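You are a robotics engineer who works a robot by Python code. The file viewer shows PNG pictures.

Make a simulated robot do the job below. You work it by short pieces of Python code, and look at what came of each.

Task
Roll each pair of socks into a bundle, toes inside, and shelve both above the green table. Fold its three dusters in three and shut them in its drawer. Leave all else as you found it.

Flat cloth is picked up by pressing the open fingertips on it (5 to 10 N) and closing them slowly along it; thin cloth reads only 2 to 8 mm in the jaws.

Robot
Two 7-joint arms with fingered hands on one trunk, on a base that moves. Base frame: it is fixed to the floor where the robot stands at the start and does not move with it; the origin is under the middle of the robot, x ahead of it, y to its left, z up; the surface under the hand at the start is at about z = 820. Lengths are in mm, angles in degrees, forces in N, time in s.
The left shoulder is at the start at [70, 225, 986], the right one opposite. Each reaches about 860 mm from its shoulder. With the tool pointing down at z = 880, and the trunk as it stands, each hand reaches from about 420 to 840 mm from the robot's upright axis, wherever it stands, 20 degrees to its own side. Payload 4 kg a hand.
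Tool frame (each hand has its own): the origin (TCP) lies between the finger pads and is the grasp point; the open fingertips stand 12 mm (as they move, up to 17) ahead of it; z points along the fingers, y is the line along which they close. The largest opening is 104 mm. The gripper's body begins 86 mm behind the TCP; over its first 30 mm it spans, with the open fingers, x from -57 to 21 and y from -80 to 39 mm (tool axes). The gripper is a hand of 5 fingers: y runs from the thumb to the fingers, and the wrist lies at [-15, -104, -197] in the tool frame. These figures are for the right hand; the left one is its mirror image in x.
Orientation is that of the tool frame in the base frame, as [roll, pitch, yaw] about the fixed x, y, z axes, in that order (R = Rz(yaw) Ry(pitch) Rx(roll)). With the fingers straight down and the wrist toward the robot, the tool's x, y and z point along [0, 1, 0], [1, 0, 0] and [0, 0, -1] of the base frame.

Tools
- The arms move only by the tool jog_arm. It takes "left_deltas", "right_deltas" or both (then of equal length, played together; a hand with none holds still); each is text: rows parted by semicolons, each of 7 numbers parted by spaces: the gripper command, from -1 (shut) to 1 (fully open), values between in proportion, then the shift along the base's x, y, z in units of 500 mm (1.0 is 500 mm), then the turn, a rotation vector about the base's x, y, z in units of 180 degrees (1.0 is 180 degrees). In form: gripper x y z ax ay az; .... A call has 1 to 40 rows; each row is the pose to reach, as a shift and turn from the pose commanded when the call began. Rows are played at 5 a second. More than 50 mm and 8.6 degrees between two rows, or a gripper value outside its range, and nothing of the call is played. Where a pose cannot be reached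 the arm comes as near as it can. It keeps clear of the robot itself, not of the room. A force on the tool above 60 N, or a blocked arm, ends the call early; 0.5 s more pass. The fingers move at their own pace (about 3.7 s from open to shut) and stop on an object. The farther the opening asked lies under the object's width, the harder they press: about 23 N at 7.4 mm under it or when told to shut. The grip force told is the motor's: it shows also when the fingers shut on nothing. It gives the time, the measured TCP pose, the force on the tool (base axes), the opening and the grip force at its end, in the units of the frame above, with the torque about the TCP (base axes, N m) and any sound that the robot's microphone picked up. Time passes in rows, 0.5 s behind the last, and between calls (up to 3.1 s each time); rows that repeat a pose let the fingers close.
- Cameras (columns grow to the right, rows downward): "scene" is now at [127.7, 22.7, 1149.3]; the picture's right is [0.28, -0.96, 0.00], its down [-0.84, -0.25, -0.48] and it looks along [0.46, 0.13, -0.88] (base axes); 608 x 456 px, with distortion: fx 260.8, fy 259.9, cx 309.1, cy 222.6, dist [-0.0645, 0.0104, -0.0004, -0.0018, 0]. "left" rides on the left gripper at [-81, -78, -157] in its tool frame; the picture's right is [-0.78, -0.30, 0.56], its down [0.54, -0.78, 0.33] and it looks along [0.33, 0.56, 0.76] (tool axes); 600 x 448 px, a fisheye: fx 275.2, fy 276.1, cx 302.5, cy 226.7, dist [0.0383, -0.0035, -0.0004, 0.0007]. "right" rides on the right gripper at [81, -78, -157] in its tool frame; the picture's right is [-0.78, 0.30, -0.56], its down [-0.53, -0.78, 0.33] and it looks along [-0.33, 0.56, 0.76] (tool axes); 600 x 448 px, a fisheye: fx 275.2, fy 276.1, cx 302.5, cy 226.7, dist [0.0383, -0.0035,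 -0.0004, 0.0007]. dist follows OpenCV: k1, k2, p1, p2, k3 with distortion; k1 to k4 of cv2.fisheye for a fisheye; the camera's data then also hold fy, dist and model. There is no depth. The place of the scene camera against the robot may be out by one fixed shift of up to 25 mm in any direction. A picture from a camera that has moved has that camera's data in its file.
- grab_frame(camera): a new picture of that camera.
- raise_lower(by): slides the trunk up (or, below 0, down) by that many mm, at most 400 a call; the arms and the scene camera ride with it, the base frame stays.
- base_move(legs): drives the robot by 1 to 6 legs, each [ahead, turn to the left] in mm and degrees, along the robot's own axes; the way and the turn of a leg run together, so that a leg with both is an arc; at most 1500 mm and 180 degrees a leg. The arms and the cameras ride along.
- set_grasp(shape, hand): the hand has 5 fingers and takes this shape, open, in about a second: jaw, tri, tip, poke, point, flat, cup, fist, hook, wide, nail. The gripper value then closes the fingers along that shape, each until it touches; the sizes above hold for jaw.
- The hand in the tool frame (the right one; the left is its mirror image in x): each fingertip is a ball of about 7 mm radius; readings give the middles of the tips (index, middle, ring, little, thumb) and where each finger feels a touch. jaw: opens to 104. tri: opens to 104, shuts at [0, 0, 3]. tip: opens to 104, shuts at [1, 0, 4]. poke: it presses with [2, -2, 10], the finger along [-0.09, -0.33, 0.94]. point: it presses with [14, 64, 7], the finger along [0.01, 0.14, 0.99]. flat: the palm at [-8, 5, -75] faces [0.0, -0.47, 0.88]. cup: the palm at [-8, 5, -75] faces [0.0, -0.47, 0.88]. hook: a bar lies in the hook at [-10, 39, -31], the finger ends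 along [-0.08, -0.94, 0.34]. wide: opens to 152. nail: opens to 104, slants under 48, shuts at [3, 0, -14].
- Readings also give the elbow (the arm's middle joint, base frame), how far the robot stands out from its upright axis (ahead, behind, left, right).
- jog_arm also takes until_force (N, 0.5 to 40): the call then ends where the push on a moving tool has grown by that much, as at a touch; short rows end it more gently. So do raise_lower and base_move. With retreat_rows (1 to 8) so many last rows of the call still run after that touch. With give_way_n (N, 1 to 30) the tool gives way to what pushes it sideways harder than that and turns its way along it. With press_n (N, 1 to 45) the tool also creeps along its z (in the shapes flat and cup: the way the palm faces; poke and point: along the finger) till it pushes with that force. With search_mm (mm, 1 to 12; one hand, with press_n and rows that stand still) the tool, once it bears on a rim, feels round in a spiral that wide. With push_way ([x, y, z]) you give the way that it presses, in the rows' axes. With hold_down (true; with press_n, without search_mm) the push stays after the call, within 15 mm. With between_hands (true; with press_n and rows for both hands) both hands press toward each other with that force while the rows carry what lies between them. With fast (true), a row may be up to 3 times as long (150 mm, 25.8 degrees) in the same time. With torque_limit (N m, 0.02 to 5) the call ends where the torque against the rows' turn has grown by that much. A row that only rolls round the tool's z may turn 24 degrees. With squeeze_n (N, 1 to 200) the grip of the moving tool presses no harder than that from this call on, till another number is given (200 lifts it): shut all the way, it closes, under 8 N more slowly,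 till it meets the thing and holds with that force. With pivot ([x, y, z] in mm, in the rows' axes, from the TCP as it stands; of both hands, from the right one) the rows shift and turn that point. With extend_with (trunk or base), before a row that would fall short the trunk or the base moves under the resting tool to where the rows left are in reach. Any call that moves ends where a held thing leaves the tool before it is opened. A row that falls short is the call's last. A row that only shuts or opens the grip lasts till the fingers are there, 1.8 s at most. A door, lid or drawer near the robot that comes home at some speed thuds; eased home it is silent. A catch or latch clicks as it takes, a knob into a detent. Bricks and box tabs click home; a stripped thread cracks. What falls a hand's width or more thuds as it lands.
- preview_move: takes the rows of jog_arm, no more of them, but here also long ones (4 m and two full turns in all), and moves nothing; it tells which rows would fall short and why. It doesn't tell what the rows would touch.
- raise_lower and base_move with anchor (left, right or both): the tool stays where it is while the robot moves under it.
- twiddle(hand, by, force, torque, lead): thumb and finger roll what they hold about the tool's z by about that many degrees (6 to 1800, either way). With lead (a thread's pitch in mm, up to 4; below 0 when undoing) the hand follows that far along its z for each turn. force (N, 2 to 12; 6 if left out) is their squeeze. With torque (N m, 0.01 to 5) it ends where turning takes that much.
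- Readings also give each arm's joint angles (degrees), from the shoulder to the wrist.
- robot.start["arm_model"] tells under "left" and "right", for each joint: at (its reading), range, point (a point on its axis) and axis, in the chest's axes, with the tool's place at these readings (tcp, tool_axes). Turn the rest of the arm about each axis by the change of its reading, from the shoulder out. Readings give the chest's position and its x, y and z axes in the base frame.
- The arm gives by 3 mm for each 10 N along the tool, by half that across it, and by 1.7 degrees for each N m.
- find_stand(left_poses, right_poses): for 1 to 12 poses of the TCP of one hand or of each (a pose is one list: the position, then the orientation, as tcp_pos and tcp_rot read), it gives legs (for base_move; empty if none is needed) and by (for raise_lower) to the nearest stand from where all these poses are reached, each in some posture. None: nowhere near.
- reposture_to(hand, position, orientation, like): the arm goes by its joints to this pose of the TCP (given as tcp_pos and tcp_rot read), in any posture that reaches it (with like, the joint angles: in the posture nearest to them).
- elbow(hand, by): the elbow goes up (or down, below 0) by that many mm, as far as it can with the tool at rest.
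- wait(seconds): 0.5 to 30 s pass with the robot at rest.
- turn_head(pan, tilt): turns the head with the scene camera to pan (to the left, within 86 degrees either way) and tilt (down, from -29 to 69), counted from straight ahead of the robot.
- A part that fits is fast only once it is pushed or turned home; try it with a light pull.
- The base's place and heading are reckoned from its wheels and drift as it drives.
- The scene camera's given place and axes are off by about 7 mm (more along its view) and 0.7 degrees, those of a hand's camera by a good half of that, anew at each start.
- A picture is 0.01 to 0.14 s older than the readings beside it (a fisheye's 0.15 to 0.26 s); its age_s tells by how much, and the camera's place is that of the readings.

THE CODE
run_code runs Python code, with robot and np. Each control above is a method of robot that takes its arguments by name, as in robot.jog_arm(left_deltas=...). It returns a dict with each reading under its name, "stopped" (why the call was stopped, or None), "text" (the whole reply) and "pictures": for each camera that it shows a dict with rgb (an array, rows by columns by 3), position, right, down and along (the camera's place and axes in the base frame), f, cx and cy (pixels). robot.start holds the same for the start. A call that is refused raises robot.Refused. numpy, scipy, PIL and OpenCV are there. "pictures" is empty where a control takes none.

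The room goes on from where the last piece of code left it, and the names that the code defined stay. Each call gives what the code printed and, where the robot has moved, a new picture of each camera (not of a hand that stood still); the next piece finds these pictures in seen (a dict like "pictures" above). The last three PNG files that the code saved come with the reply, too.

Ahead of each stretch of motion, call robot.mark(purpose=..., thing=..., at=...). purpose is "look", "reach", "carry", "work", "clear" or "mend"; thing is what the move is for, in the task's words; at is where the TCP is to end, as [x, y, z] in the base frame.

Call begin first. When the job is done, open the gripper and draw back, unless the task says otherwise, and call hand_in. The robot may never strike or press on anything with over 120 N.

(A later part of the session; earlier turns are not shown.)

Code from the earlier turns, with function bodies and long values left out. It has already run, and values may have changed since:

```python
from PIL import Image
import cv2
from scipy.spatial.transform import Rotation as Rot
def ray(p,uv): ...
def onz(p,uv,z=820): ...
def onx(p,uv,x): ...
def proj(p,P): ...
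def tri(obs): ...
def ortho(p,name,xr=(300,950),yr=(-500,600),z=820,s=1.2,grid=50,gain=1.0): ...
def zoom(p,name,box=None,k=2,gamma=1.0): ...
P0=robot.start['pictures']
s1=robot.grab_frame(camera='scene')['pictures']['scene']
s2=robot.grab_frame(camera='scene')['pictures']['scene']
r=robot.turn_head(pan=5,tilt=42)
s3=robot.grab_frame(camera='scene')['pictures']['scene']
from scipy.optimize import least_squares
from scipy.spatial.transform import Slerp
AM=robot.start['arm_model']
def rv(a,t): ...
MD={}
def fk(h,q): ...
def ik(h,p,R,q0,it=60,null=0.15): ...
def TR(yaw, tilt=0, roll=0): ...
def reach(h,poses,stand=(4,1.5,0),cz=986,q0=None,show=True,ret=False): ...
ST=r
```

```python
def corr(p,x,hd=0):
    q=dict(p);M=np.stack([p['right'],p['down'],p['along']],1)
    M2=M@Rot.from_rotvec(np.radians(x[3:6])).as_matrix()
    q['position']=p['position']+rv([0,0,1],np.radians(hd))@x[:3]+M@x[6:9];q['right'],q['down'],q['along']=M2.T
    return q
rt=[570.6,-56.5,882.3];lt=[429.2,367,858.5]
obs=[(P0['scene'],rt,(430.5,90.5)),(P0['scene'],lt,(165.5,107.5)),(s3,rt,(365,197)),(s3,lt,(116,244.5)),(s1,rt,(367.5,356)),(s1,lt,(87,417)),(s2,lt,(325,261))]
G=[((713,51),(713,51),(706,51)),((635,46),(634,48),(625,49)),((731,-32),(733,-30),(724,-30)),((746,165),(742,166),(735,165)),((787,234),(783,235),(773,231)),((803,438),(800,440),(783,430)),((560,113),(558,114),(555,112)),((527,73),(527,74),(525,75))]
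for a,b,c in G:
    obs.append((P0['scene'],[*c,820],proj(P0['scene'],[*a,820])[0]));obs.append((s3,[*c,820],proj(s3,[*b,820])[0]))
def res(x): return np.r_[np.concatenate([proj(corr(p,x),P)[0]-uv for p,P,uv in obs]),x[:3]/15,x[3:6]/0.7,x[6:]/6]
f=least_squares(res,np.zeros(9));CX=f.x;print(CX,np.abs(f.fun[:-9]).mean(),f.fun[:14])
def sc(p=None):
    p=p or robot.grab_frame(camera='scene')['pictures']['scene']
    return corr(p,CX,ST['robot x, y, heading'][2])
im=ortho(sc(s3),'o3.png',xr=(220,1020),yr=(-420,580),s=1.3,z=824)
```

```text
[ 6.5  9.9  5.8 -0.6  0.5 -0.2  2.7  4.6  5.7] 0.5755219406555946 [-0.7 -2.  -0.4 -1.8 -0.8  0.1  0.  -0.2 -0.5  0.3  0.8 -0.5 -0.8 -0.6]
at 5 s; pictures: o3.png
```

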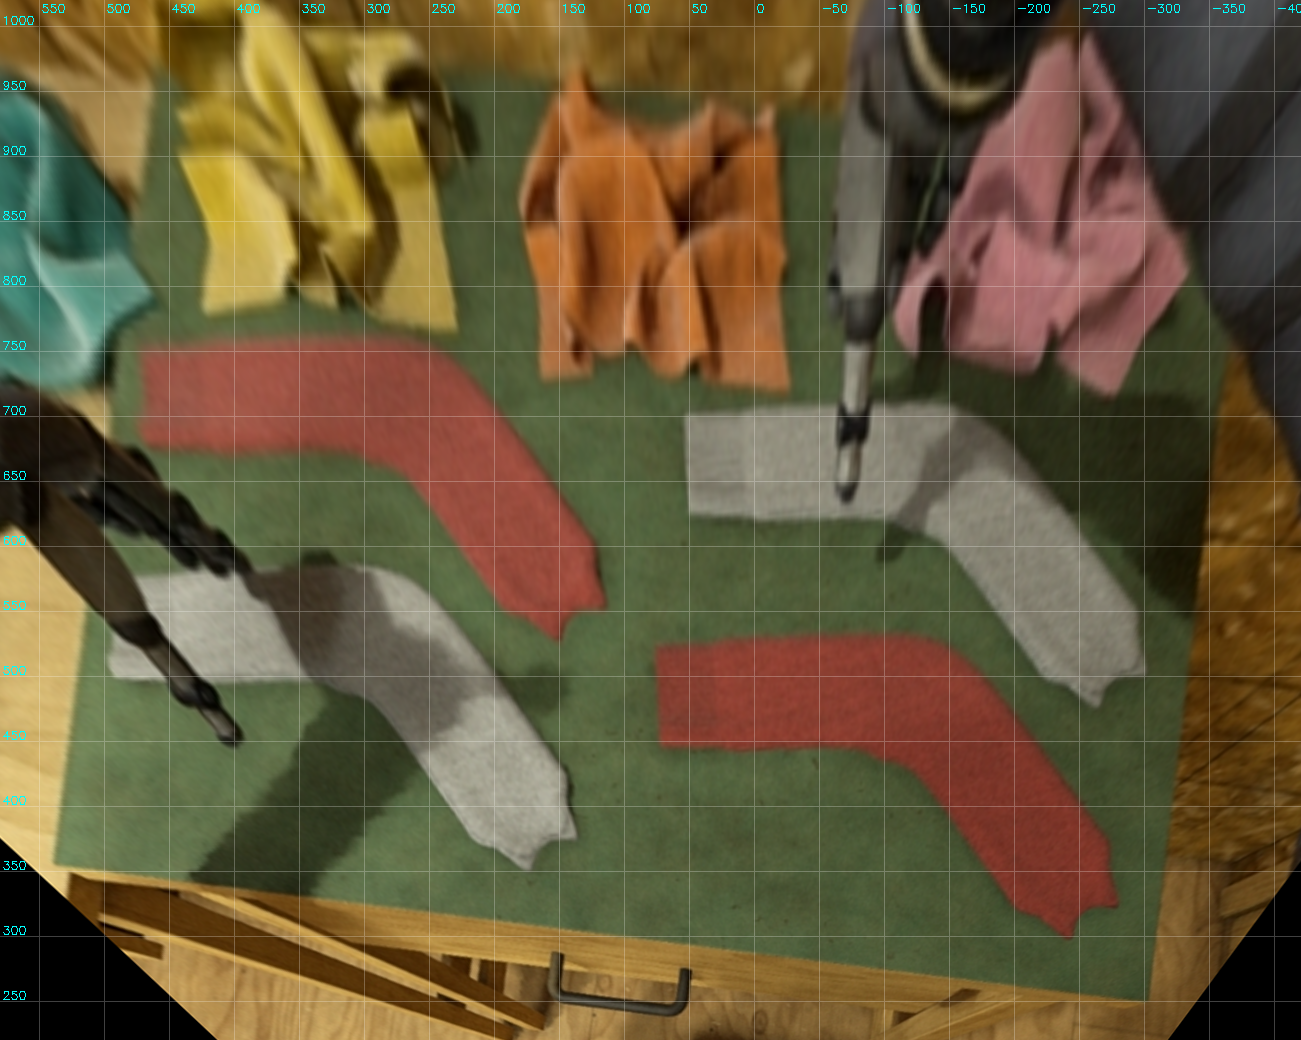

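```python
for cz in (986,1060,1130):
    print('cz',cz)
    ST=r
    reach('left',[((713,445,835),TR(0)),((620,300,985),TR(0)),((560,50,950),TR(0)),((484,50,840),TR(0))],cz=cz)
    reach('right',[((565,152,835),TR(37)),((470,0,985),TR(37)),((410,-240,950),TR(37)),((337,-241,840),TR(37)),((320,-253,840),TR(37,-40)),((380,-205,850),TR(37,60))],cz=cz)
```

```text
cz 986
left [713 445 835] err 0 0 q [ 73.  42. -39.  53.  55. -75.  -1.] margin 40 j6 elbow [317. 436. 927.]
left [620 300 985] err 0 0 q [101.  51. -71.  86.  74. -87.  33.] margin 28 j6 elbow [ 288.  468. 1035.]
left [560  50 950] err 0 0 q [114.  26. -91.  99.  77. -85.  73.] margin 30 j6 elbow [ 349.  354. 1108.]
left [484  50 840] err 0 0 q [106.  30. -97. 121.  65. -84.  93.] margin 23 j4 elbow [ 354.  373. 1067.]
right [565 152 835] err 0 0 q [ 101.    2.  -96.   79. -104.   59. -133.] margin 25 j2 elbow [ 395. -218. 1048.]
right [470   0 985] err 0 0 q [ 116.   30.  -84.  108.  -88.   74. -134.] margin 36 j4 elbow [ 334. -373. 1119.]
right [ 410 -240  950] err 0 0 q [ 102.   75.  -68.  127.  -78.   79. -161.] margin 11 j7 elbow [ 168. -540. 1014.]
right [ 337 -241  840] err 30 4 q [  83.   94.  -69.  143.  -90.   62. -160.] margin 1 j4 elbow [  68. -556.  994.]
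right [ 320 -253  840] err 39 40 q [ 146.  146. -127.  143.  -83.   59. -171.] margin 1 j2 elbow [ -70. -423.  761.]
right [ 380 -205  850] err 0 0 q [ 109.   38. -106.  104.  -66.  104. -153.] margin 11 j6 elbow [ 328. -413. 1072.]
cz 1060
left [713 445 835] err 0 0 q [ 64.  41. -34.  54.  52. -69.  -2.] margin 46 j6 elbow [308. 432. 961.]
left [620 300 985] err 0 0 q [ 86.  53. -62.  93.  66. -85.  35.] margin 30 j6 elbow [ 283.  477. 1054.]
left [560  50 950] err 0 0 q [103.  28. -90. 104.  66. -84.  77.] margin 31 j6 elbow [ 363.  361. 1127.]
left [484  50 840] err 0 0 q [ 93.  30. -97. 121.  52. -86.  95.] margin 23 j4 elbow [ 365.  373. 1071.]
right [565 152 835] err 0 0 q [  95.    2. -101.   79. -112.   54. -129.] margin 25 j2 elbow [ 400. -215. 1083.]
right [470   0 985] err 0 0 q [ 111.   31.  -90.  115.  -98.   67. -128.] margin 29 j4 elbow [ 343. -380. 1164.]
right [ 410 -240  950] err 0 0 q [  96.   80.  -77.  133.  -87.   68. -162.] margin 10 j7 elbow [ 144. -547. 1072.]
right [ 337 -241  840] err 41 5 q [  65.   95.  -73.  143. -109.   50. -157.] margin 1 j4 elbow [  65. -556. 1069.]
right [ 320 -253  840] err 16 2 q [  82.  119. -125.  143. -145.  -14. -160.] margin 1 j4 elbow [ -78. -521. 1069.]
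right [ 380 -205  850] err 0 0 q [  99.   38. -106.  105.  -75.   99. -152.] margin 16 j6 elbow [ 339. -414. 1099.]
cz 1130
left [713 445 835] err 0 0 q [ 57.  38. -31.  51.  50. -62.  -5.] margin 49 j4 elbow [302. 420. 999.]
left [620 300 985] err 0 0 q [ 71.  53. -53.  96.  58. -82.  35.] margin 33 j6 elbow [ 275.  477. 1070.]
left [560  50 950] err 0 0 q [ 90.  28. -87. 106.  54. -85.  78.] margin 30 j6 elbow [ 370.  363. 1130.]
left [484  50 840] err 0 0 q [ 77.  30. -94. 119.  38. -87.  92.] margin 25 j4 elbow [ 357.  374. 1062.]
right [565 152 835] err 0 0 q [  88.    1. -105.   77. -119.   49. -126.] margin 24 j2 elbow [ 400. -209. 1112.]
right [470   0 985] err 0 0 q [ 105.   32.  -96.  118. -109.   63. -123.] margin 26 j4 elbow [ 352. -382. 1202.]
right [ 410 -240  950] err 0 0 q [  88.   82.  -84.  135.  -99.   58. -161.] margin 9 j4 elbow [ 133. -550. 1130.]
right [ 337 -241  840] err 15 2 q [  54.   91.  -80.  143. -129.   41. -150.] margin 1 j4 elbow [  84. -555. 1124.]
right [ 320 -253  840] err 29 4 q [ 100.  116. -146.  136. -144.  -17. -171.] margin 1 j3 elbow [ -61. -526. 1091.]
right [ 380 -205  850] err 0 0 q [  91.   37. -107.  103.  -82.   94. -152.] margin 20 j7 elbow [ 345. -409. 1128.]
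at 5 s; pictures: none, as the robot has not moved
```

```python
import time,itertools
seq=[((337,-241,840),TR(37)),((325,-250,840),TR(37,-35)),((380,-205,850),TR(37,55)),((440,-160,850),TR(45,-35)),((475,-120,850),TR(60,55)),((484,-60,850),TR(90,-35)),((484,0,855),TR(90,55)),((484,30,850),TR(90,-35)),((484,80,855),TR(90,55))]
t=time.time()
for q0 in ([86,21,-68,87,-127,92,-121],[86,21,-68,87,53,-92,58]):
  for cz in (1000,1130):
    for st in [(-130,0,0),(-200,0,0),(-130,0,-20),(-200,0,20),(-200,-70,20)]:
        w,o=reach('right',seq,st,cz,q0,show=False,ret=True)
        print(q0[4],cz,st,round(w),'min elbow z',min(e[2] for _,e in o).round())
print(time.time()-t)
reach('right',seq,(-170,0,0),1100,[86,21,-68,87,53,-92,58])
reach('right',seq,(-170,0,0),1100,[86,21,-68,87,-127,92,-121])
```

```text
-127 1000 (-130, 0, 0) -312 min elbow z 983.0
-127 1000 (-200, 0, 0) -199 min elbow z 910.0
-127 1000 (-130, 0, -20) -261 min elbow z 963.0
-127 1000 (-200, 0, 20) -788 min elbow z 861.0
-127 1000 (-200, -70, 20) -797 min elbow z 864.0
-127 1130 (-130, 0, 0) -180 min elbow z 1028.0
-127 1130 (-200, 0, 0) -331 min elbow z 1034.0
-127 1130 (-130, 0, -20) -401 min elbow z 940.0
-127 1130 (-200, 0, 20) -182 min elbow z 1023.0
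-127 1130 (-200, -70, 20) -179 min elbow z 1019.0
53 1000 (-130, 0, 0) -812 min elbow z 863.0
53 1000 (-200, 0, 0) -163 min elbow z 927.0
53 1000 (-130, 0, -20) -386 min elbow z 894.0
53 1000 (-200, 0, 20) -26 min elbow z 861.0
53 1000 (-200, -70, 20) -884 min elbow z 862.0
53 1130 (-130, 0, 0) -1026 min elbow z 946.0
53 1130 (-200, 0, 0) -982 min elbow z 966.0
53 1130 (-130, 0, -20) -328 min elbow z 941.0
53 1130 (-200, 0, 20) -32 min elbow z 939.0
53 1130 (-200, -70, 20) -944 min elbow z 944.0
4.625066518783569
right [ 337 -241  840] err 0 0 q [ 59.  66. -64. 114.  72. -56.  10.] margin 30 j4 elbow [  29. -521. 1030.]
right [ 325 -250  840] err 0 0 q [ 16.  80. -42. 120.  44.  -2.  24.] margin 24 j4 elbow [ -69. -549. 1034.]
right [ 380 -205  850] err 0 0 q [  90.   20. -100.   57.   95.  -99.   -0.] margin 16 j6 elbow [ 212. -323. 1094.]
right [ 440 -160  850] err 0 0 q [ 54.  56. -68.  99.  94. -13. -25.] margin 45 j4 elbow [  60. -492.  990.]
right [ 475 -120  850] err 29 1 q [  86.   -6.  -92.   20.   79. -100.  -34.] margin 15 j6 elbow [ 221. -170. 1077.]
right [484 -60 850] err 0 0 q [ 62.  13. -33.  35. 106. -83. -87.] margin 32 j6 elbow [ 190. -288.  962.]
right [484   0 855] err 71 4 q [ 84. -15. -81.  20.  62. -98. -52.] margin 8 j2 elbow [ 209. -123. 1071.]
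right [484  30 850] err 0 0 q [ 62.   4. -33.  34. 101. -77. -84.] margin 27 j2 elbow [ 196. -236.  961.]
right [484  80 855] err 160 12 q [ 86. -22. -80.   3.  60. -95. -54.] margin 1 j2 elbow [ 194.  -85. 1081.]
right [ 337 -241  840] err 0 0 q [  78.   68.  -87.  114. -105.   48. -167.] margin 5 j7 elbow [  36. -525. 1071.]
right [ 325 -250  840] err 0 0 q [  17.   80.  -43.  120. -143.    2. -149.] margin 21 j5 elbow [ -69. -549. 1036.]
right [ 380 -205  850] err 6 9 q [  89.   20.  -99.   57.  -86.  100. -171.] margin 1 j7 elbow [ 212. -323. 1092.]
right [ 440 -160  850] err 0 0 q [  80.   58. -103.   99. -137.   -3. -143.] margin 27 j5 elbow [  85. -495. 1062.]
right [ 475 -120  850] err 261 62 q [  98.  -15. -146.    3. -163. -106.  -47.] margin 1 j3 elbow [ 211. -132. 1130.]
right [484 -60 850] err 1086 78 q [ -65.  -22. -146.    3. -163. -114.  109.] margin 1 j1 elbow [-385.  -93.  988.]
right [484   0 855] err 1104 177 q [ -65.  -22. -146.    3. -163. -114.  171.] margin 1 j1 elbow [-385.  -93.  988.]
right [484  30 850] err 1101 97 q [ -65.  -22. -146.    3. -163. -114.  171.] margin 1 j1 elbow [-385.  -93.  988.]
right [484  80 855] err 1096 177 q [ -65.  -22. -146.    3. -163. -114.  171.] margin 1 j1 elbow [-385.  -93.  988.]
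at 5 s; pictures: none, as the robot has not moved
```

```python
def sp1(w,u,v):
    u=u-w*(w@u);v=v-w*(w@v);return np.arctan2(w@np.cross(u,v),u@v)
def dec3(w1,w2,w3,R):
    u=w3;v=R@w3;c=w1@w2
    a=(c*(w2@u)-w1@v)/(c*c-1);b=(c*(w1@v)-w2@u)/(c*c-1);n=np.cross(w1,w2)
    g=np.sqrt(max(0,(1-a*a-b*b-2*a*b*c)/(n@n)));out=[]
    for s in (1,-1):
        z=a*w1+b*w2+s*g*n;t2=sp1(w2,u,z);t1=sp1(w1,z,v)
        R3=(rv(w1,t1)@rv(w2,t2)).T@R;t3=sp1(w3,w2,R3@w2);out.append(np.degrees([t1,t2,t3]))
    return out
def wrapq(q,rg):
    mid=rg.mean(1);return (q-mid+180)%360-180+mid
for h,m in MD.items():
    qs=np.linspace(8,150,300);S,E,W=m['pt'][1],m['pt'][3],m['pt'][5]
    m['q4s']=qs;m['ds']=np.array([np.linalg.norm(rv(m['ax'][3],np.radians(q-m['at'][3]))@(W-E)+E-S) for q in qs]);m['wt']=m['R'].T@(W-m['tcp'])
def aik(h,p,R,n=24):
    m=MD[h];S,E,W=m['pt'][1],m['pt'][3],m['pt'][5];Wt=p+R@m['wt'];d=np.linalg.norm(Wt-S)
    if d>m['ds'].max() or d<m['ds'].min(): return [],d
    q4=np.interp(-d,-m['ds'],m['q4s']);R4=rv(m['ax'][3],np.radians(q4-m['at'][3]))
    a=R4@(W-E)+E-S;a/=np.linalg.norm(a);b=(Wt-S)/d;c=np.cross(a,b)
    R0=rv(c/(np.linalg.norm(c)+1e-12),np.arctan2(np.linalg.norm(c),a@b));out=[]
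    for ph in np.linspace(0,2*np.pi,n,endpoint=False):
        Rs=rv(b,ph)@R0;el=S+Rs@(E-S)
        if abs(el[1])<170 and el[0]<260 or el[1]*S[1]<0: continue
        for s in dec3(*m['ax'][:3],Rs):
            s=wrapq(s+m['at'][:3],m['rg'][:3])
            if (s<m['rg'][:3,0]).any() or (s>m['rg'][:3,1]).any(): continue
            for w in dec3(*m['ax'][4:],(Rs@R4).T@R@m['R'].T):
                q=np.r_[s,q4,wrapq(w+m['at'][4:],m['rg'][4:])]
                out.append((np.minimum(q-m['rg'][:,0],m['rg'][:,1]-q).min(),q,el))
    return out,d
def reach(h,poses,stand=(4,1.5,0),cz=986,cfg=0,show=True,elmin=930):
    Rb=rv([0,0,1],np.radians(stand[2]));o=np.array([stand[0]-4,stand[1]-1.5,cz]);ms=[]
    for p,R in poses:
        sol,d=aik(h,Rb.T@(np.array(p,float)-o),Rb.T@R)
        sol=[s for s in sol if s[2][2]+cz>elmin and (cfg==0 or cfg*s[1][4]>0)]
        if not sol:
            ms.append(-99)
            if show:print(h,np.round(p),'none d=%.0f'%d)
            continue
        b=max(sol,key=lambda s:s[0]);ms.append(round(b[0]))
        if show: print(h,np.round(p),'d %.0f'%d,'q',b[1].round(),'margin %.0f'%b[0],'elbow',(Rb@b[2]+o).round())
    return ms
for cfg in (1,-1):
  for cz in (1050,1150):
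    for st in [(-50,0,0),(-100,0,0),(-100,0,15),(-130,0,30),(-100,0,-15)]:
        print(cfg,cz,st,reach('right',seq,st,cz,cfg,show=False))
reach('right',seq,(-100,0,15),1120,1)
```

```text
1 1050 (-50, 0, 0) [5, 2, 26, 17, 22, 30, 14, 35, -99]
1 1050 (-100, 0, 0) [15, 9, 25, 27, 19, 28, 7, 31, -99]
1 1050 (-100, 0, 15) [6, 5, 17, 17, 22, 29, 22, 34, 18]
1 1050 (-130, 0, 30) [7, 9, 25, 18, 20, 28, 24, 33, 21]
1 1050 (-100, 0, -15) [26, 18, 21, 39, -99, 31, -99, 23, -99]
1 1150 (-50, 0, 0) [10, 13, 26, 26, 29, 43, 15, 47, -99]
1 1150 (-100, 0, 0) [19, 19, 26, 35, 24, 42, 4, 42, -99]
1 1150 (-100, 0, 15) [10, 16, 26, 27, 27, 41, 30, 45, 17]
1 1150 (-130, 0, 30) [11, 19, 26, 27, 23, 38, 26, 46, 29]
1 1150 (-100, 0, -15) [30, 27, 25, 48, -99, 25, -99, 16, -99]
-1 1050 (-50, 0, 0) [5, 2, 13, 17, 5, 58, 14, 58, -99]
-1 1050 (-100, 0, 0) [15, 9, 5, 27, 14, 59, 7, 51, -99]
-1 1050 (-100, 0, 15) [6, 5, 11, 17, 4, 57, 19, 56, 18]
-1 1050 (-130, 0, 30) [7, 4, 12, 18, 8, 54, 15, 51, 16]
-1 1050 (-100, 0, -15) [11, 18, 1, 36, -99, 33, -99, 24, -99]
-1 1150 (-50, 0, 0) [10, 13, 13, 26, 3, 61, 15, 54, -99]
-1 1150 (-100, 0, 0) [16, 19, 4, 35, 14, 56, 4, 47, -99]
-1 1150 (-100, 0, 15) [10, 16, 11, 24, 2, 64, 17, 64, 17]
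-1 1150 (-130, 0, 30) [11, 16, 12, 26, 8, 62, 14, 60, 15]
-1 1150 (-100, 0, -15) [16, 27, -1, 46, -99, 26, -99, 17, -99]
right [ 337 -241  840] d 279 q [-43.  65.  35. 136.  65. -59.   7.] margin 8 elbow [  25. -514. 1013.]
right [ 325 -250  840] d 297 q [-42. 126. -42. 132.  99.  74. -17.] margin 12 elbow [ 221. -434. 1245.]
right [ 380 -205  850] d 456 q [  94.   54. -108.   96.   97.  -92.   19.] margin 23 elbow [ 289. -395. 1128.]
right [ 440 -160  850] d 352 q [-24.  70.   2. 121.  72.  -9. -10.] margin 23 elbow [  76. -507. 1009.]
right [ 475 -120  850] d 546 q [  99.   28. -120.   70.  104.  -87.   -7.] margin 27 elbow [ 345. -258. 1155.]
right [484 -60 850] d 509 q [ 34.  48. -31.  82. 123. -64. -76.] margin 41 elbow [ 220. -394.  939.]
right [484   0 855] d 569 q [  97.   10. -117.   62.  100.  -87.  -26.] margin 28 elbow [ 348. -153. 1148.]
right [484  30 850] d 507 q [ 41.  41. -42.  83. 118. -55. -70.] margin 46 elbow [ 250. -354.  936.]
right [484  80 855] d 615 q [  87.   -5. -101.   40.   87.  -97.  -30.] margin 18 elbow [ 326.  -72. 1099.]
at 5 s; pictures: none, as the robot has not moved
```

```python
from scipy.interpolate import PchipInterpolator
def pose(h):
    return np.array(ST[h+'_tcp_pos'],float),Rot.from_euler('xyz',ST[h+'_tcp_rot'],degrees=True).as_matrix()
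GR={'left':1.0,'right':1.0}
def g(mm): return float(np.clip(mm/52-1,-1,1))
def ang(A,B): return np.degrees(np.linalg.norm(Rot.from_matrix(B@A.T).as_rotvec()))
def plan(W,step=38,astep=7,hold=0,nmin=1,ease=True):
    # W: {hand:[(pos,R,grip),...]} -> {hand:[(pos,R,grip) per row]}
    K={}
    for h,w in W.items():
        p,R=pose(h);k=[(p,R,GR[h])]
        for a in w:
            k.append((k[-1][0] if a[0] is None else np.array(a[0],float),k[-1][1] if a[1] is None else a[1],k[-1][2] if a[2] is None else a[2]))
        K[h]=k
    n=len(next(iter(K.values())));u=[0]
    for i in range(1,n):
        u.append(u[-1]+max(0.3,*[max(np.linalg.norm(k[i][0]-k[i-1][0])/step,ang(k[i-1][1],k[i][1])/astep) for k in K.values()]))
    u=np.array(u);N=max(nmin,int(np.ceil(u[-1]+(1.5 if ease else 0))))
    while True:
        if ease and N>3:
            v=np.ones(N);v[0]=v[-1]=0.45
            if N>7: v[1]=v[-2]=0.85
        else: v=np.ones(N)
        t=np.minimum(np.cumsum(v)/v.sum()*u[-1],u[-1]);out={};ok=True
        for h,k in K.items():
            P=PchipInterpolator(u,np.array([a[0] for a in k]))(t) if n>2 else k[0][0]+(k[1][0]-k[0][0])*(t/u[-1])[:,None]
            Rs=Slerp(u,Rot.from_matrix([a[1] for a in k]))(t).as_matrix()
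            Gs=np.interp(t,u,[a[2] for a in k])
            rows=list(zip(P,Rs,Gs));pr=[k[0]]+rows
            if any(np.linalg.norm(b[0]-a[0])>49 or ang(a[1],b[1])>8.4 for a,b in zip(pr,rows)): ok=False
            out[h]=rows+[rows[-1]]*hold
        if ok: return out
        N+=1
def txt(h,rows):
    p0,R0=pose(h)
    return '; '.join(' '.join('%.5f'%x for x in (gg,*((p-p0)/500),*(Rot.from_matrix(R@R0.T).as_rotvec()/np.pi))) for p,R,gg in rows)
def rep(r,hs=('left','right')):
    print('t',r['time_s'],'stopped:',r['stopped'])
    for h in hs:
        print(' ',h,r[h+'_tcp_pos'],r[h+'_tcp_rot'],'F',r[h+'_ft_force'],'open',r[h+'_opening'],'gf',r[h+'_grip_force'],'q',np.round(r[h+'_joint angles']))
    std=('time_s','left_tcp','right_tcp','left_ft','right_ft','left_open','right_open','left_grip','right_grip','left_shape','right_shape','left_fingertips','right_fingertips','left_joint','right_joint','left_elbow','right_elbow','trunk travel','robot x','stands out','chest','head pan')
    for l in r['text'].split('\n'):
        if not l.startswith(std): print('  >',l)
def play(rows,quiet=False,**kw):
    global ST
    N=len(next(iter(rows.values())))
    for i in range(0,N,40):
        r=robot.jog_arm(**{h+'_deltas':txt(h,v[i:i+40]) for h,v in rows.items()},**kw)
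        ST=r
        for h,v in rows.items(): GR[h]=v[i:i+40][-1][2]
        if r['stopped'] or not quiet: rep(r,list(rows))
        if r['stopped']: break
    return r
def prev(rows):
    r=robot.preview_move(**{h+'_deltas':txt(h,v[:40]) for h,v in rows.items()});print(len(next(iter(rows.values()))),'rows:',r['text']);return r
def go(W,step=38,astep=7,hold=0,nmin=1,ease=True,**kw): return play(plan(W,step,astep,hold,nmin,ease),**kw)
rows=plan({'left':[((600,410,885),TR(0),g(52)),((713,440,856),TR(0),g(52))],'right':[((600,70,890),TR(22),g(52)),((579,168,856),TR(37),g(52))]})
pv=prev(rows)
robot.mark(purpose='reach',thing='the far red sock',at=[579,168,856])
r=play(rows)
print(r['left_fingertips'],r['right_fingertips'])
```

```text
9 rows: every row is in reach
left fingertips at the last pose, as now bent (base frame): [[771.0, 434.0, 853.0], [772.0, 451.0, 852.0], [773.0, 468.0, 856.0], [770.0, 483.0, 875.0], [654.0, 440.0, 854.0]]
right fingertips at the last pose, as now bent (base frame): [[622.0, 208.0, 853.0], [633.0, 195.0, 852.0], [643.0, 181.0, 856.0], [650.0, 168.0, 875.0], [532.0, 132.0, 854.0]]
t 6.9 stopped: None
  left [713.1, 440.1, 856.1] [-179.9, 0.0, 89.9] F [0.2, 0.9, -0.4] open 51.3 gf 0.1 q [ 73.  38. -29.  53.  47. -81.  -4.]
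  right [579.2, 168.6, 856.1] [-179.9, 0.0, 126.8] F [-0.3, -1.2, 0.8] open 51.3 gf 0.0 q [  89.   -3.  -76.   71. -117.   73. -143.]
  > left joints allow a turn about the tool's z of: [30.0, -90.0]
  > right joints allow a turn about the tool's z of: [60.0, -20.0]
[[-5.7, 33.0, 3.9], [11.0, 33.4, 4.2], [26.3, 34.4, 0.0], [42.0, 36.2, -11.9], [-0.2, -32.7, 3.0]] [[5.9, 33.4, 3.8], [-11.5, 32.8, 3.9], [-27.1, 34.2, -0.4], [-41.8, 36.2, -12.3], [-0.2, -34.0, 3.3]]
at 7 s; pictures: scene, right, left
```

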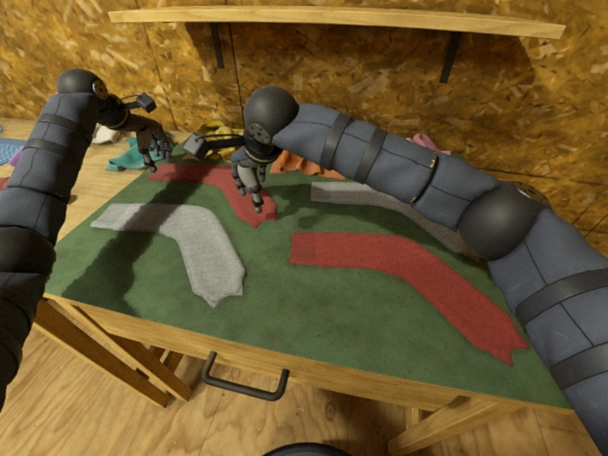

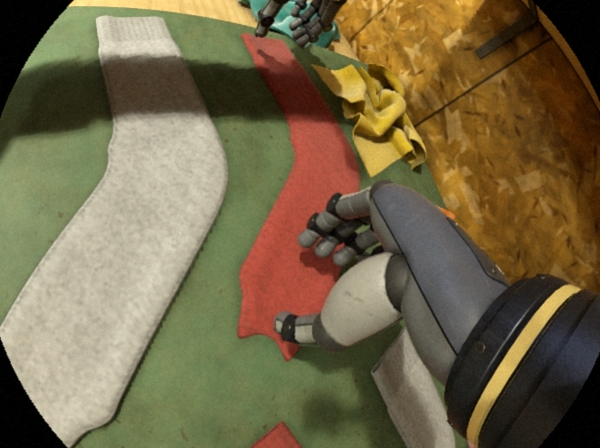

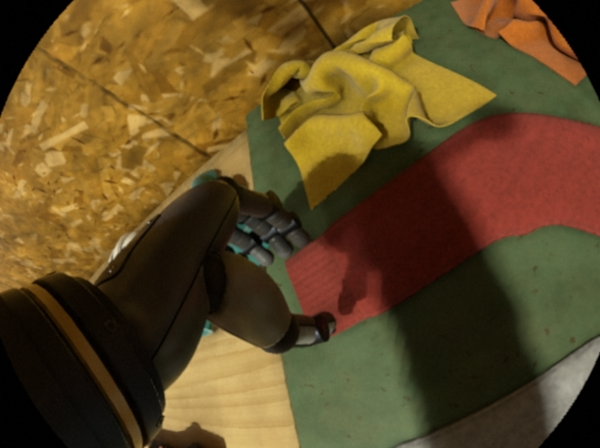

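```python
H1=dict(seen)
def tips(h):
    p,R=pose(h);return p+np.array(ST[h+'_fingertips'])@R.T
def marks(im,pts,xr,yr,s,col=(0,255,0)):
    for P in pts: cv2.circle(im,(int((yr[1]-P[1])*s),int((xr[1]-P[0])*s)),int(7*s),col,1)
    return im
def view(p,xr,yr,s=3,z=823,pts=(),gain=1.0,grid=20):
    return marks(ortho(p,None,xr,yr,z,s,grid,gain),pts,xr,yr,s)
def save(name,*ims):
    H=max(i.shape[0] for i in ims)
    Image.fromarray(np.hstack([np.pad(i,((0,H-i.shape[0]),(0,4),(0,0))) for i in ims])).save(name)
save('a.png',view(seen['left'],(620,820),(340,540),pts=tips('left'),gain=1.5),view(seen['right'],(490,690),(70,270),pts=tips('right')))
zoom(seen['right'],'b.png',(200,260,480,448),4)
print(tri([(P0['right'],(303-0,0)),(seen['right'],(0,0))])[0]*0)
for z in (815,820,825,830):
    print(z,onz(seen['right'],[(240,337),(290,360),(372,372),(281,422)],z)[:,:2].ravel(),'|',onz(P0['left'],[(522,107),(524,72)],z)[:,:2].ravel(),onz(P0['right'],[(41,260),(155,233),(61,324)],z)[:,:2].ravel())
```

```text
[0. 0. 0.]
815 [534.4 147.5 562.  109.4 633.4  42.4 527.9  70.6] | [528.6 145.1 557.5 109.9] [556.3 113.5 626.7  47.3 525.8  74.4]
820 [532.8 148.5 559.6 111.3 629.3  46.1 526.4  73.5] | [525.6 148.5 553.9 114.3] [556.2 111.6 625.1  46.8 526.4  73.3]
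825 [531.1 149.5 557.3 113.3 625.2  49.7 525.   76.4] | [522.7 152.  550.2 118.6] [556.1 109.6 623.4  46.3 526.9  72.2]
830 [529.4 150.5 554.9 115.3 621.   53.4 523.5  79.4] | [519.7 155.4 546.5 122.9] [556.  107.7 621.8  45.8 527.5  71.1]
at 7 s; pictures: a.png, b.png
```

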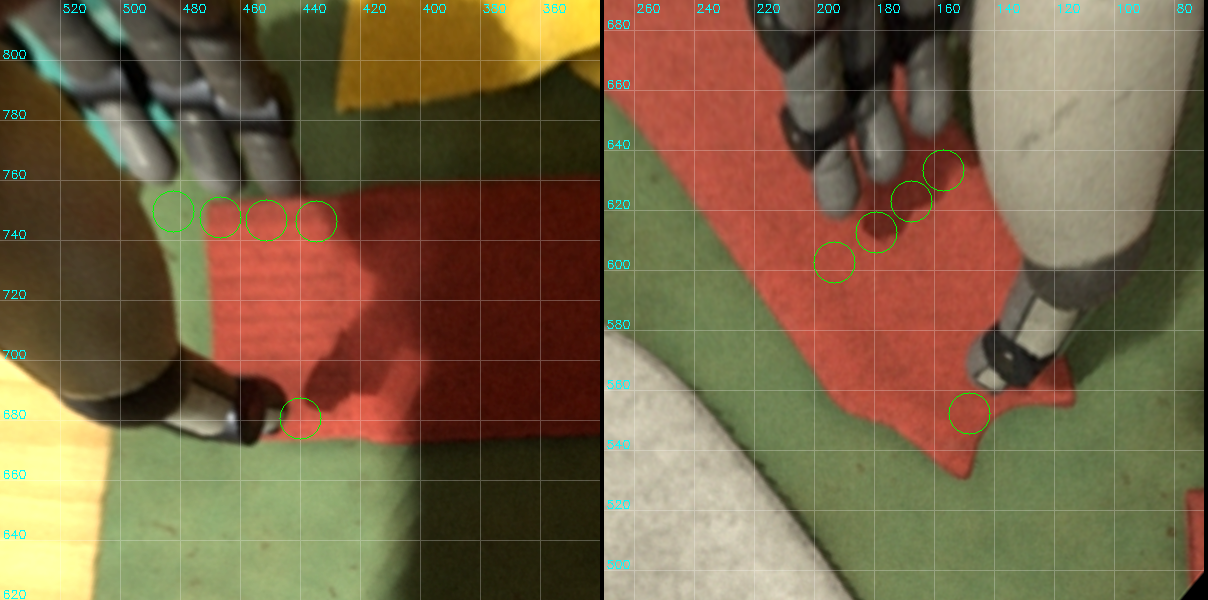

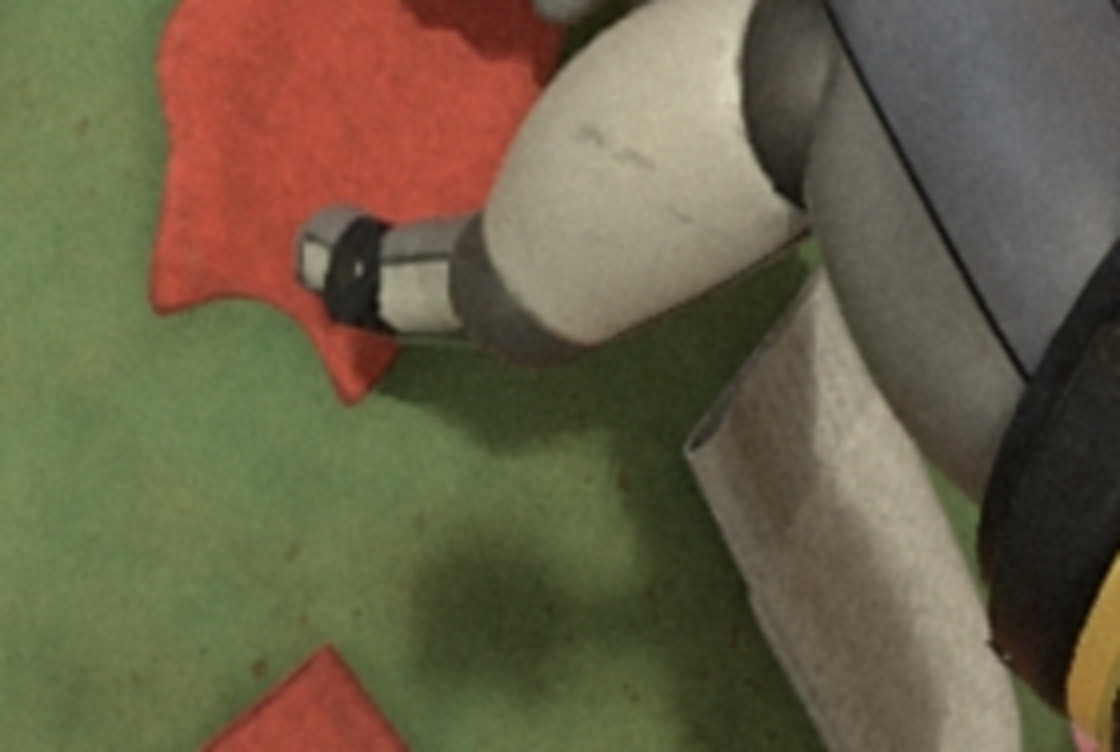

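```python
robot.mark(purpose='reach',thing='the far red sock',at=[586,169,834])
r=go({'left':[((713,440,840),None,None)],'right':[((586,169,840),None,None)]},step=12,ease=False,quiet=True)
r=go({'left':[(None,None,None)],'right':[(None,None,None)]},nmin=5,press_n=7)
print(tips('left'),tips('right'))
```

```text
t 9.3 stopped: None
  left [713.0, 439.2, 832.7] [179.5, -0.1, 90.0] F [1.5, 1.4, 6.3] open 51.7 gf 0.1 q [ 69.  39. -29.  55.  47. -78.  -3.]
  right [585.4, 168.5, 833.0] [179.8, 0.1, 126.8] F [1.2, 0.3, 4.7] open 52.1 gf 0.0 q [  89.   -2.  -80.   70. -117.   69. -142.]
  > left_mean force: [1.06, 1.45, 3.12]
  > right_mean force: [-0.14, 0.25, 2.44]
  > left joints allow a turn about the tool's z of: [30.0, -90.0]
  > right joints allow a turn about the tool's z of: [60.0, -20.0]
[[746.  433.5 829.1]
 [746.4 450.2 828.8]
 [747.4 465.5 833. ]
 [749.1 481.2 845. ]
 [679.1 439.7 829.5]] [[608.6 193.2 829.3]
 [618.6 178.9 829.2]
 [629.  167.3 833.6]
 [639.4 156.7 845.5]
 [558.4 147.8 830.5]]
at 9 s; pictures: scene, right, left
```

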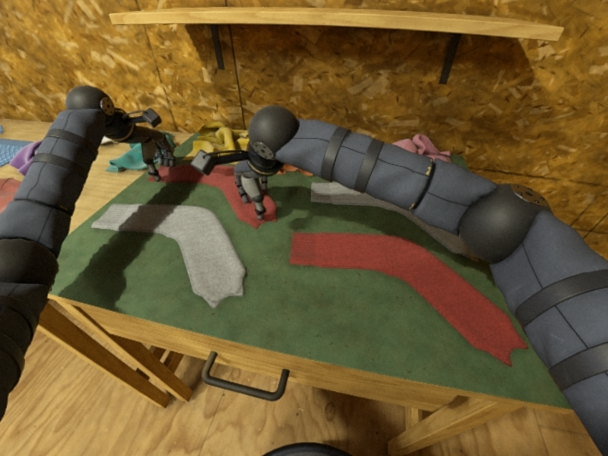

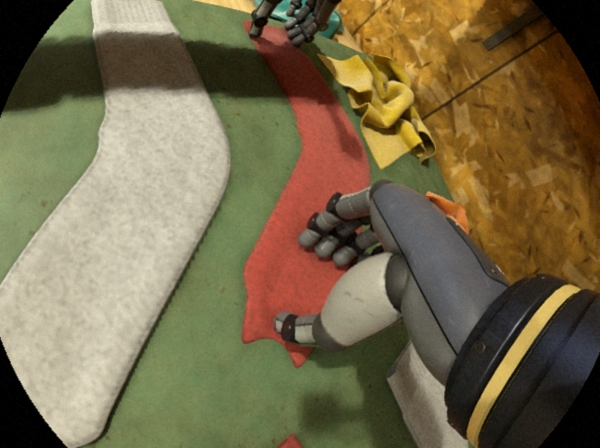

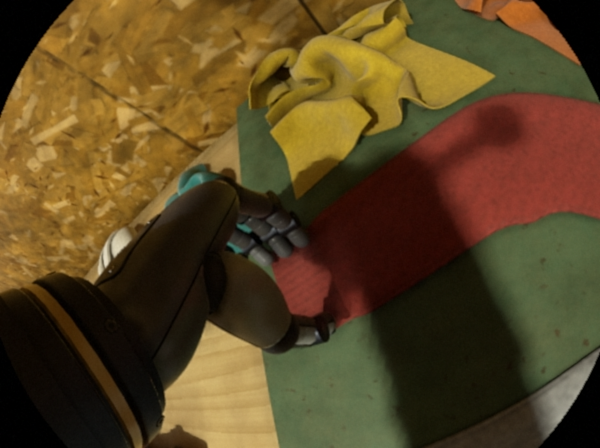

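```python
robot.mark(purpose='work',thing='the far red sock',at=[586,169,833])
r=go({'left':[(None,None,-1)],'right':[(None,None,-1)]},nmin=11,ease=False,hold=2,press_n=7)
print(tips('left'),tips('right'))
def zz(name,hs=('left','right'),box=(170,150,450,420),k=2.4,gamma=0.8):
    ims=[]
    for h in hs:
        p=robot.grab_frame(camera=h)['pictures'][h];im=p['rgb'][box[1]:box[3],box[0]:box[2]]
        ims.append((255*(cv2.resize(np.ascontiguousarray(im),None,fx=k,fy=k,interpolation=cv2.INTER_CUBIC)/255.)**gamma).astype(np.uint8))
    save(name,*ims)
zz('a.png')
```

```text
t 15.2 stopped: None
  left [712.7, 438.8, 832.7] [179.3, 0.1, 90.0] F [-0.2, 1.3, 8.4] open 7.6 gf 23.3 q [ 69.  39. -28.  55.  47. -78.  -3.]
  right [585.8, 168.0, 832.6] [179.5, 0.0, 126.7] F [1.0, -0.3, 8.3] open 6.5 gf 23.5 q [  89.   -2.  -80.   71. -117.   68. -142.]
  > left_mean force: [0.72, 0.39, 7.08]
  > right_mean force: [-0.01, 0.68, 6.94]
  > left joints allow a turn about the tool's z of: [30.0, -90.0]
  > right joints allow a turn about the tool's z of: [60.0, -20.0]
[[724.5 432.5 829.5]
 [723.7 449.6 829.4]
 [719.3 466.  833.1]
 [721.7 481.3 844.6]
 [708.8 436.8 832.1]] [[590.  179.8 828.5]
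 [600.1 165.6 829.4]
 [606.4 150.8 832.5]
 [617.  137.4 844. ]
 [584.8 168.9 834. ]]
at 15 s; pictures: scene, right, left, a.png
```

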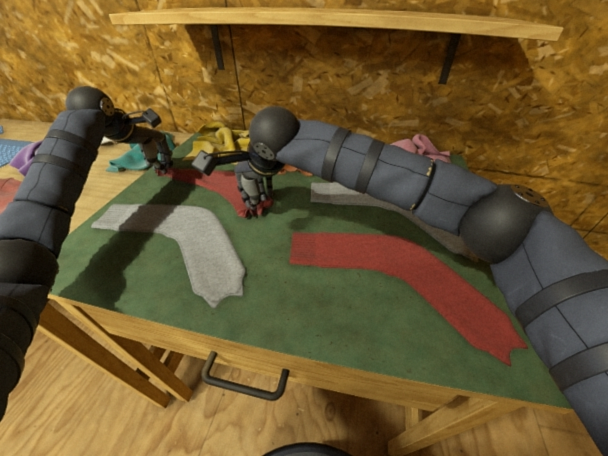

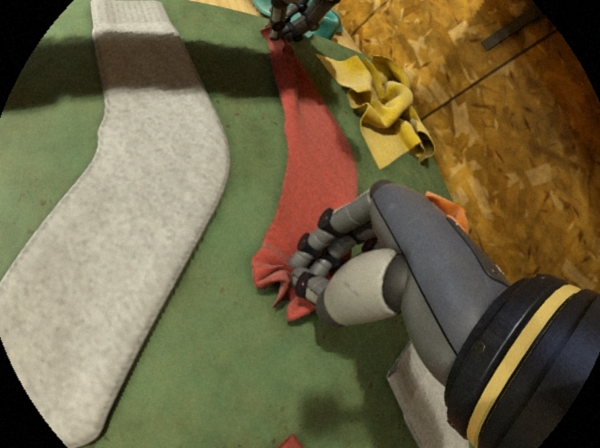

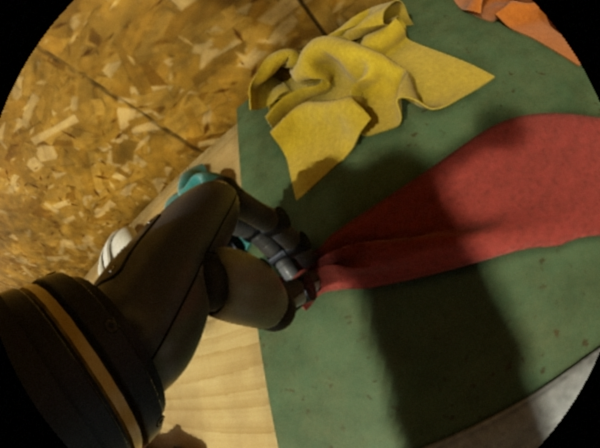

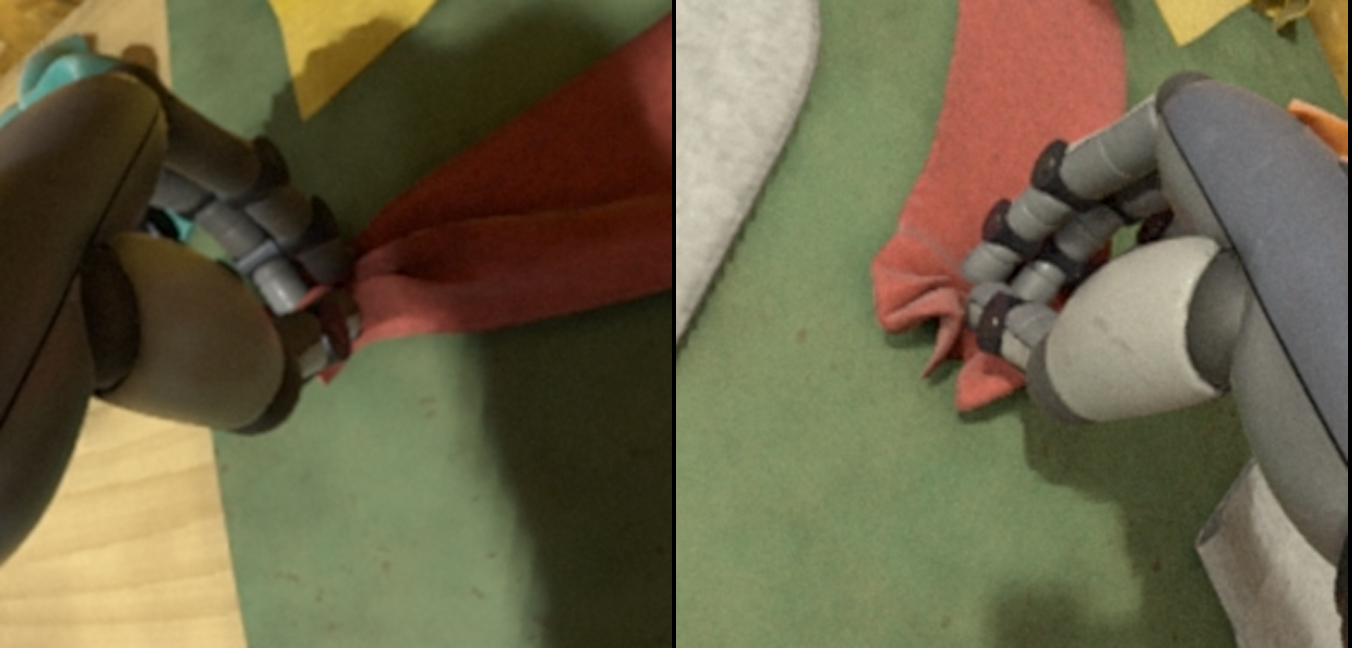

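```python
robot.mark(purpose='carry',thing='the far red sock',at=[586,168,975])
ST=robot.raise_lower(by=140);rep(ST)
a=sc();zoom(a,'a.png',k=2)
print(ST['chest position'])
```

```text
t 17.8 stopped: None
  left [713.0, 439.8, 964.9] [-179.9, 0.0, 90.0] F [-0.9, 0.8, -1.4] open 5.7 gf 22.3 q [ 69.  39. -29.  55.  47. -78.  -3.]
  right [586.1, 168.7, 966.9] [-179.9, 0.0, 126.8] F [-0.2, 0.6, -1.6] open 4.6 gf 22.8 q [  89.   -2.  -81.   70. -116.   68. -142.]
[0.6, 0.4, 1124.9]
at 18 s; pictures: scene, right, left, a.png
```

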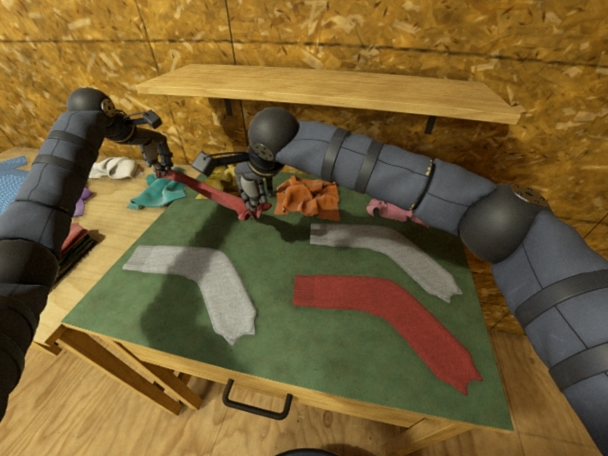

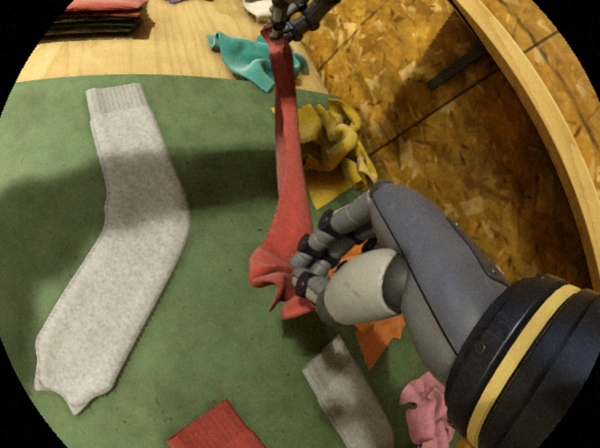

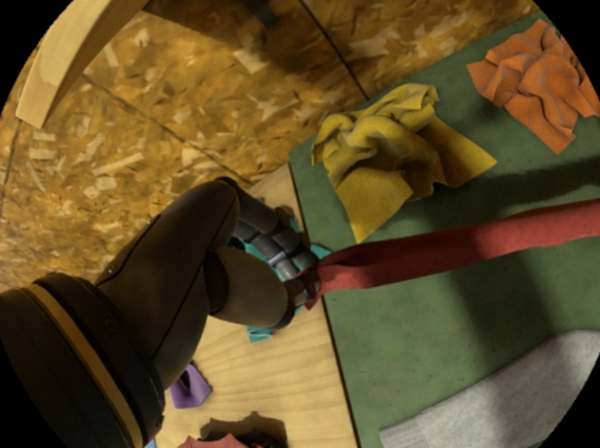

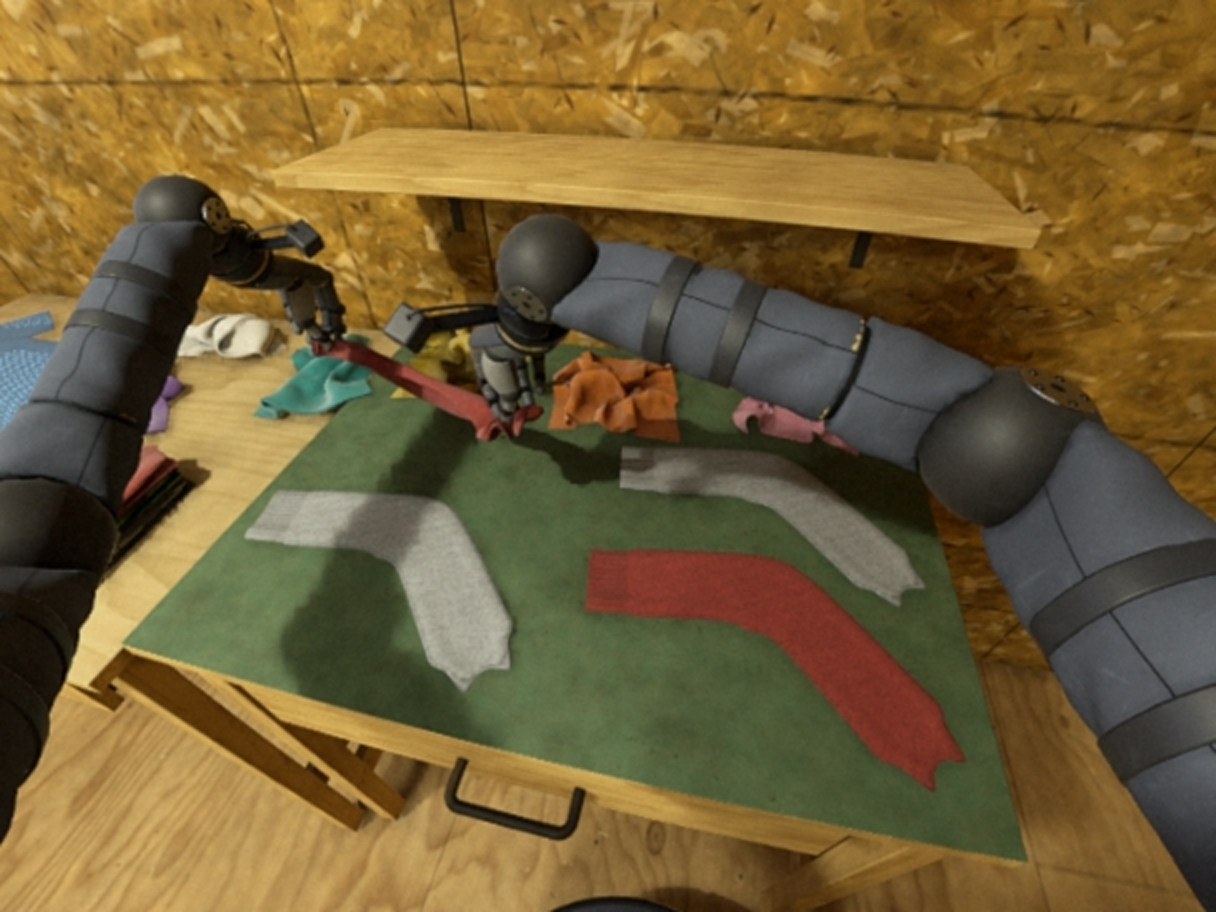

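```python
robot.mark(purpose='carry',thing='the far red sock',at=[379,-210,842])
ST=robot.base_move(legs=[[-125,0]]);rep(ST);print(ST['robot x, y, heading'])
nrm=np.array([0.923,-0.384,0]);Lf=np.array([485,45,838.]);Rf=np.array([377,-212,838.]);up=np.array([0,0,1.])
def arc(F,a,r=98): return F+nrm*r*np.sin(np.radians(a))+up*r*(1-np.cos(np.radians(a)))*0+up*r*np.sin(np.radians(a))*0
W={'left':[(Lf+nrm*80+up*130+np.array([0,130,0]),TR(0),None),(Lf+nrm*95+up*112,TR(0),None)],
   'right':[(Rf+nrm*80+up*130+np.array([-6,125,0]),TR(37),None),(Rf+nrm*95+up*112,TR(37),None)]}
rows=plan(W);pv=prev(rows)
print(ST['left_tcp_pos'],ST['right_tcp_pos'],rows['left'][-1][0],rows['right'][-1][0])
```

```text
t 19.4 stopped: None
  left [583.4, 441.8, 964.6] [-179.9, 0.0, 90.1] F [-0.5, 1.3, -1.6] open 5.7 gf 23.1 q [ 69.  39. -29.  55.  47. -78.  -3.]
  right [457.3, 170.2, 966.8] [-179.8, 0.0, 126.9] F [-0.9, -0.3, 0.2] open 4.6 gf 23.0 q [  89.   -2.  -81.   70. -116.   68. -142.]
[-127.2, 1.6, 0.0]
13 rows: right hand would fall short: row 12, 13 (row 12: joint 7 at its end (1 is at the shoulder); short by 9.0 mm and 1.0 degrees; another posture of the arm reaches the last pose; with extend_with the robot looks for a place from which the rows are in reach)
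left fingertips at the last pose, as now bent (base frame): [[584.0, 2.0, 947.0], [582.0, 19.0, 948.0], [577.0, 35.0, 951.0], [579.0, 50.0, 963.0], [568.0, 6.0, 950.0]]
right fingertips at the last pose, as now bent (base frame): [[469.0, -237.0, 947.0], [477.0, -252.0, 948.0], [484.0, -267.0, 951.0], [495.0, -279.0, 963.0], [463.0, -248.0, 951.0]]
[583.4, 441.8, 964.6] [457.3, 170.2, 966.8] [572.7   8.5 950. ] [ 464.7 -248.5  950. ]
at 20 s; pictures: scene, right, left
```

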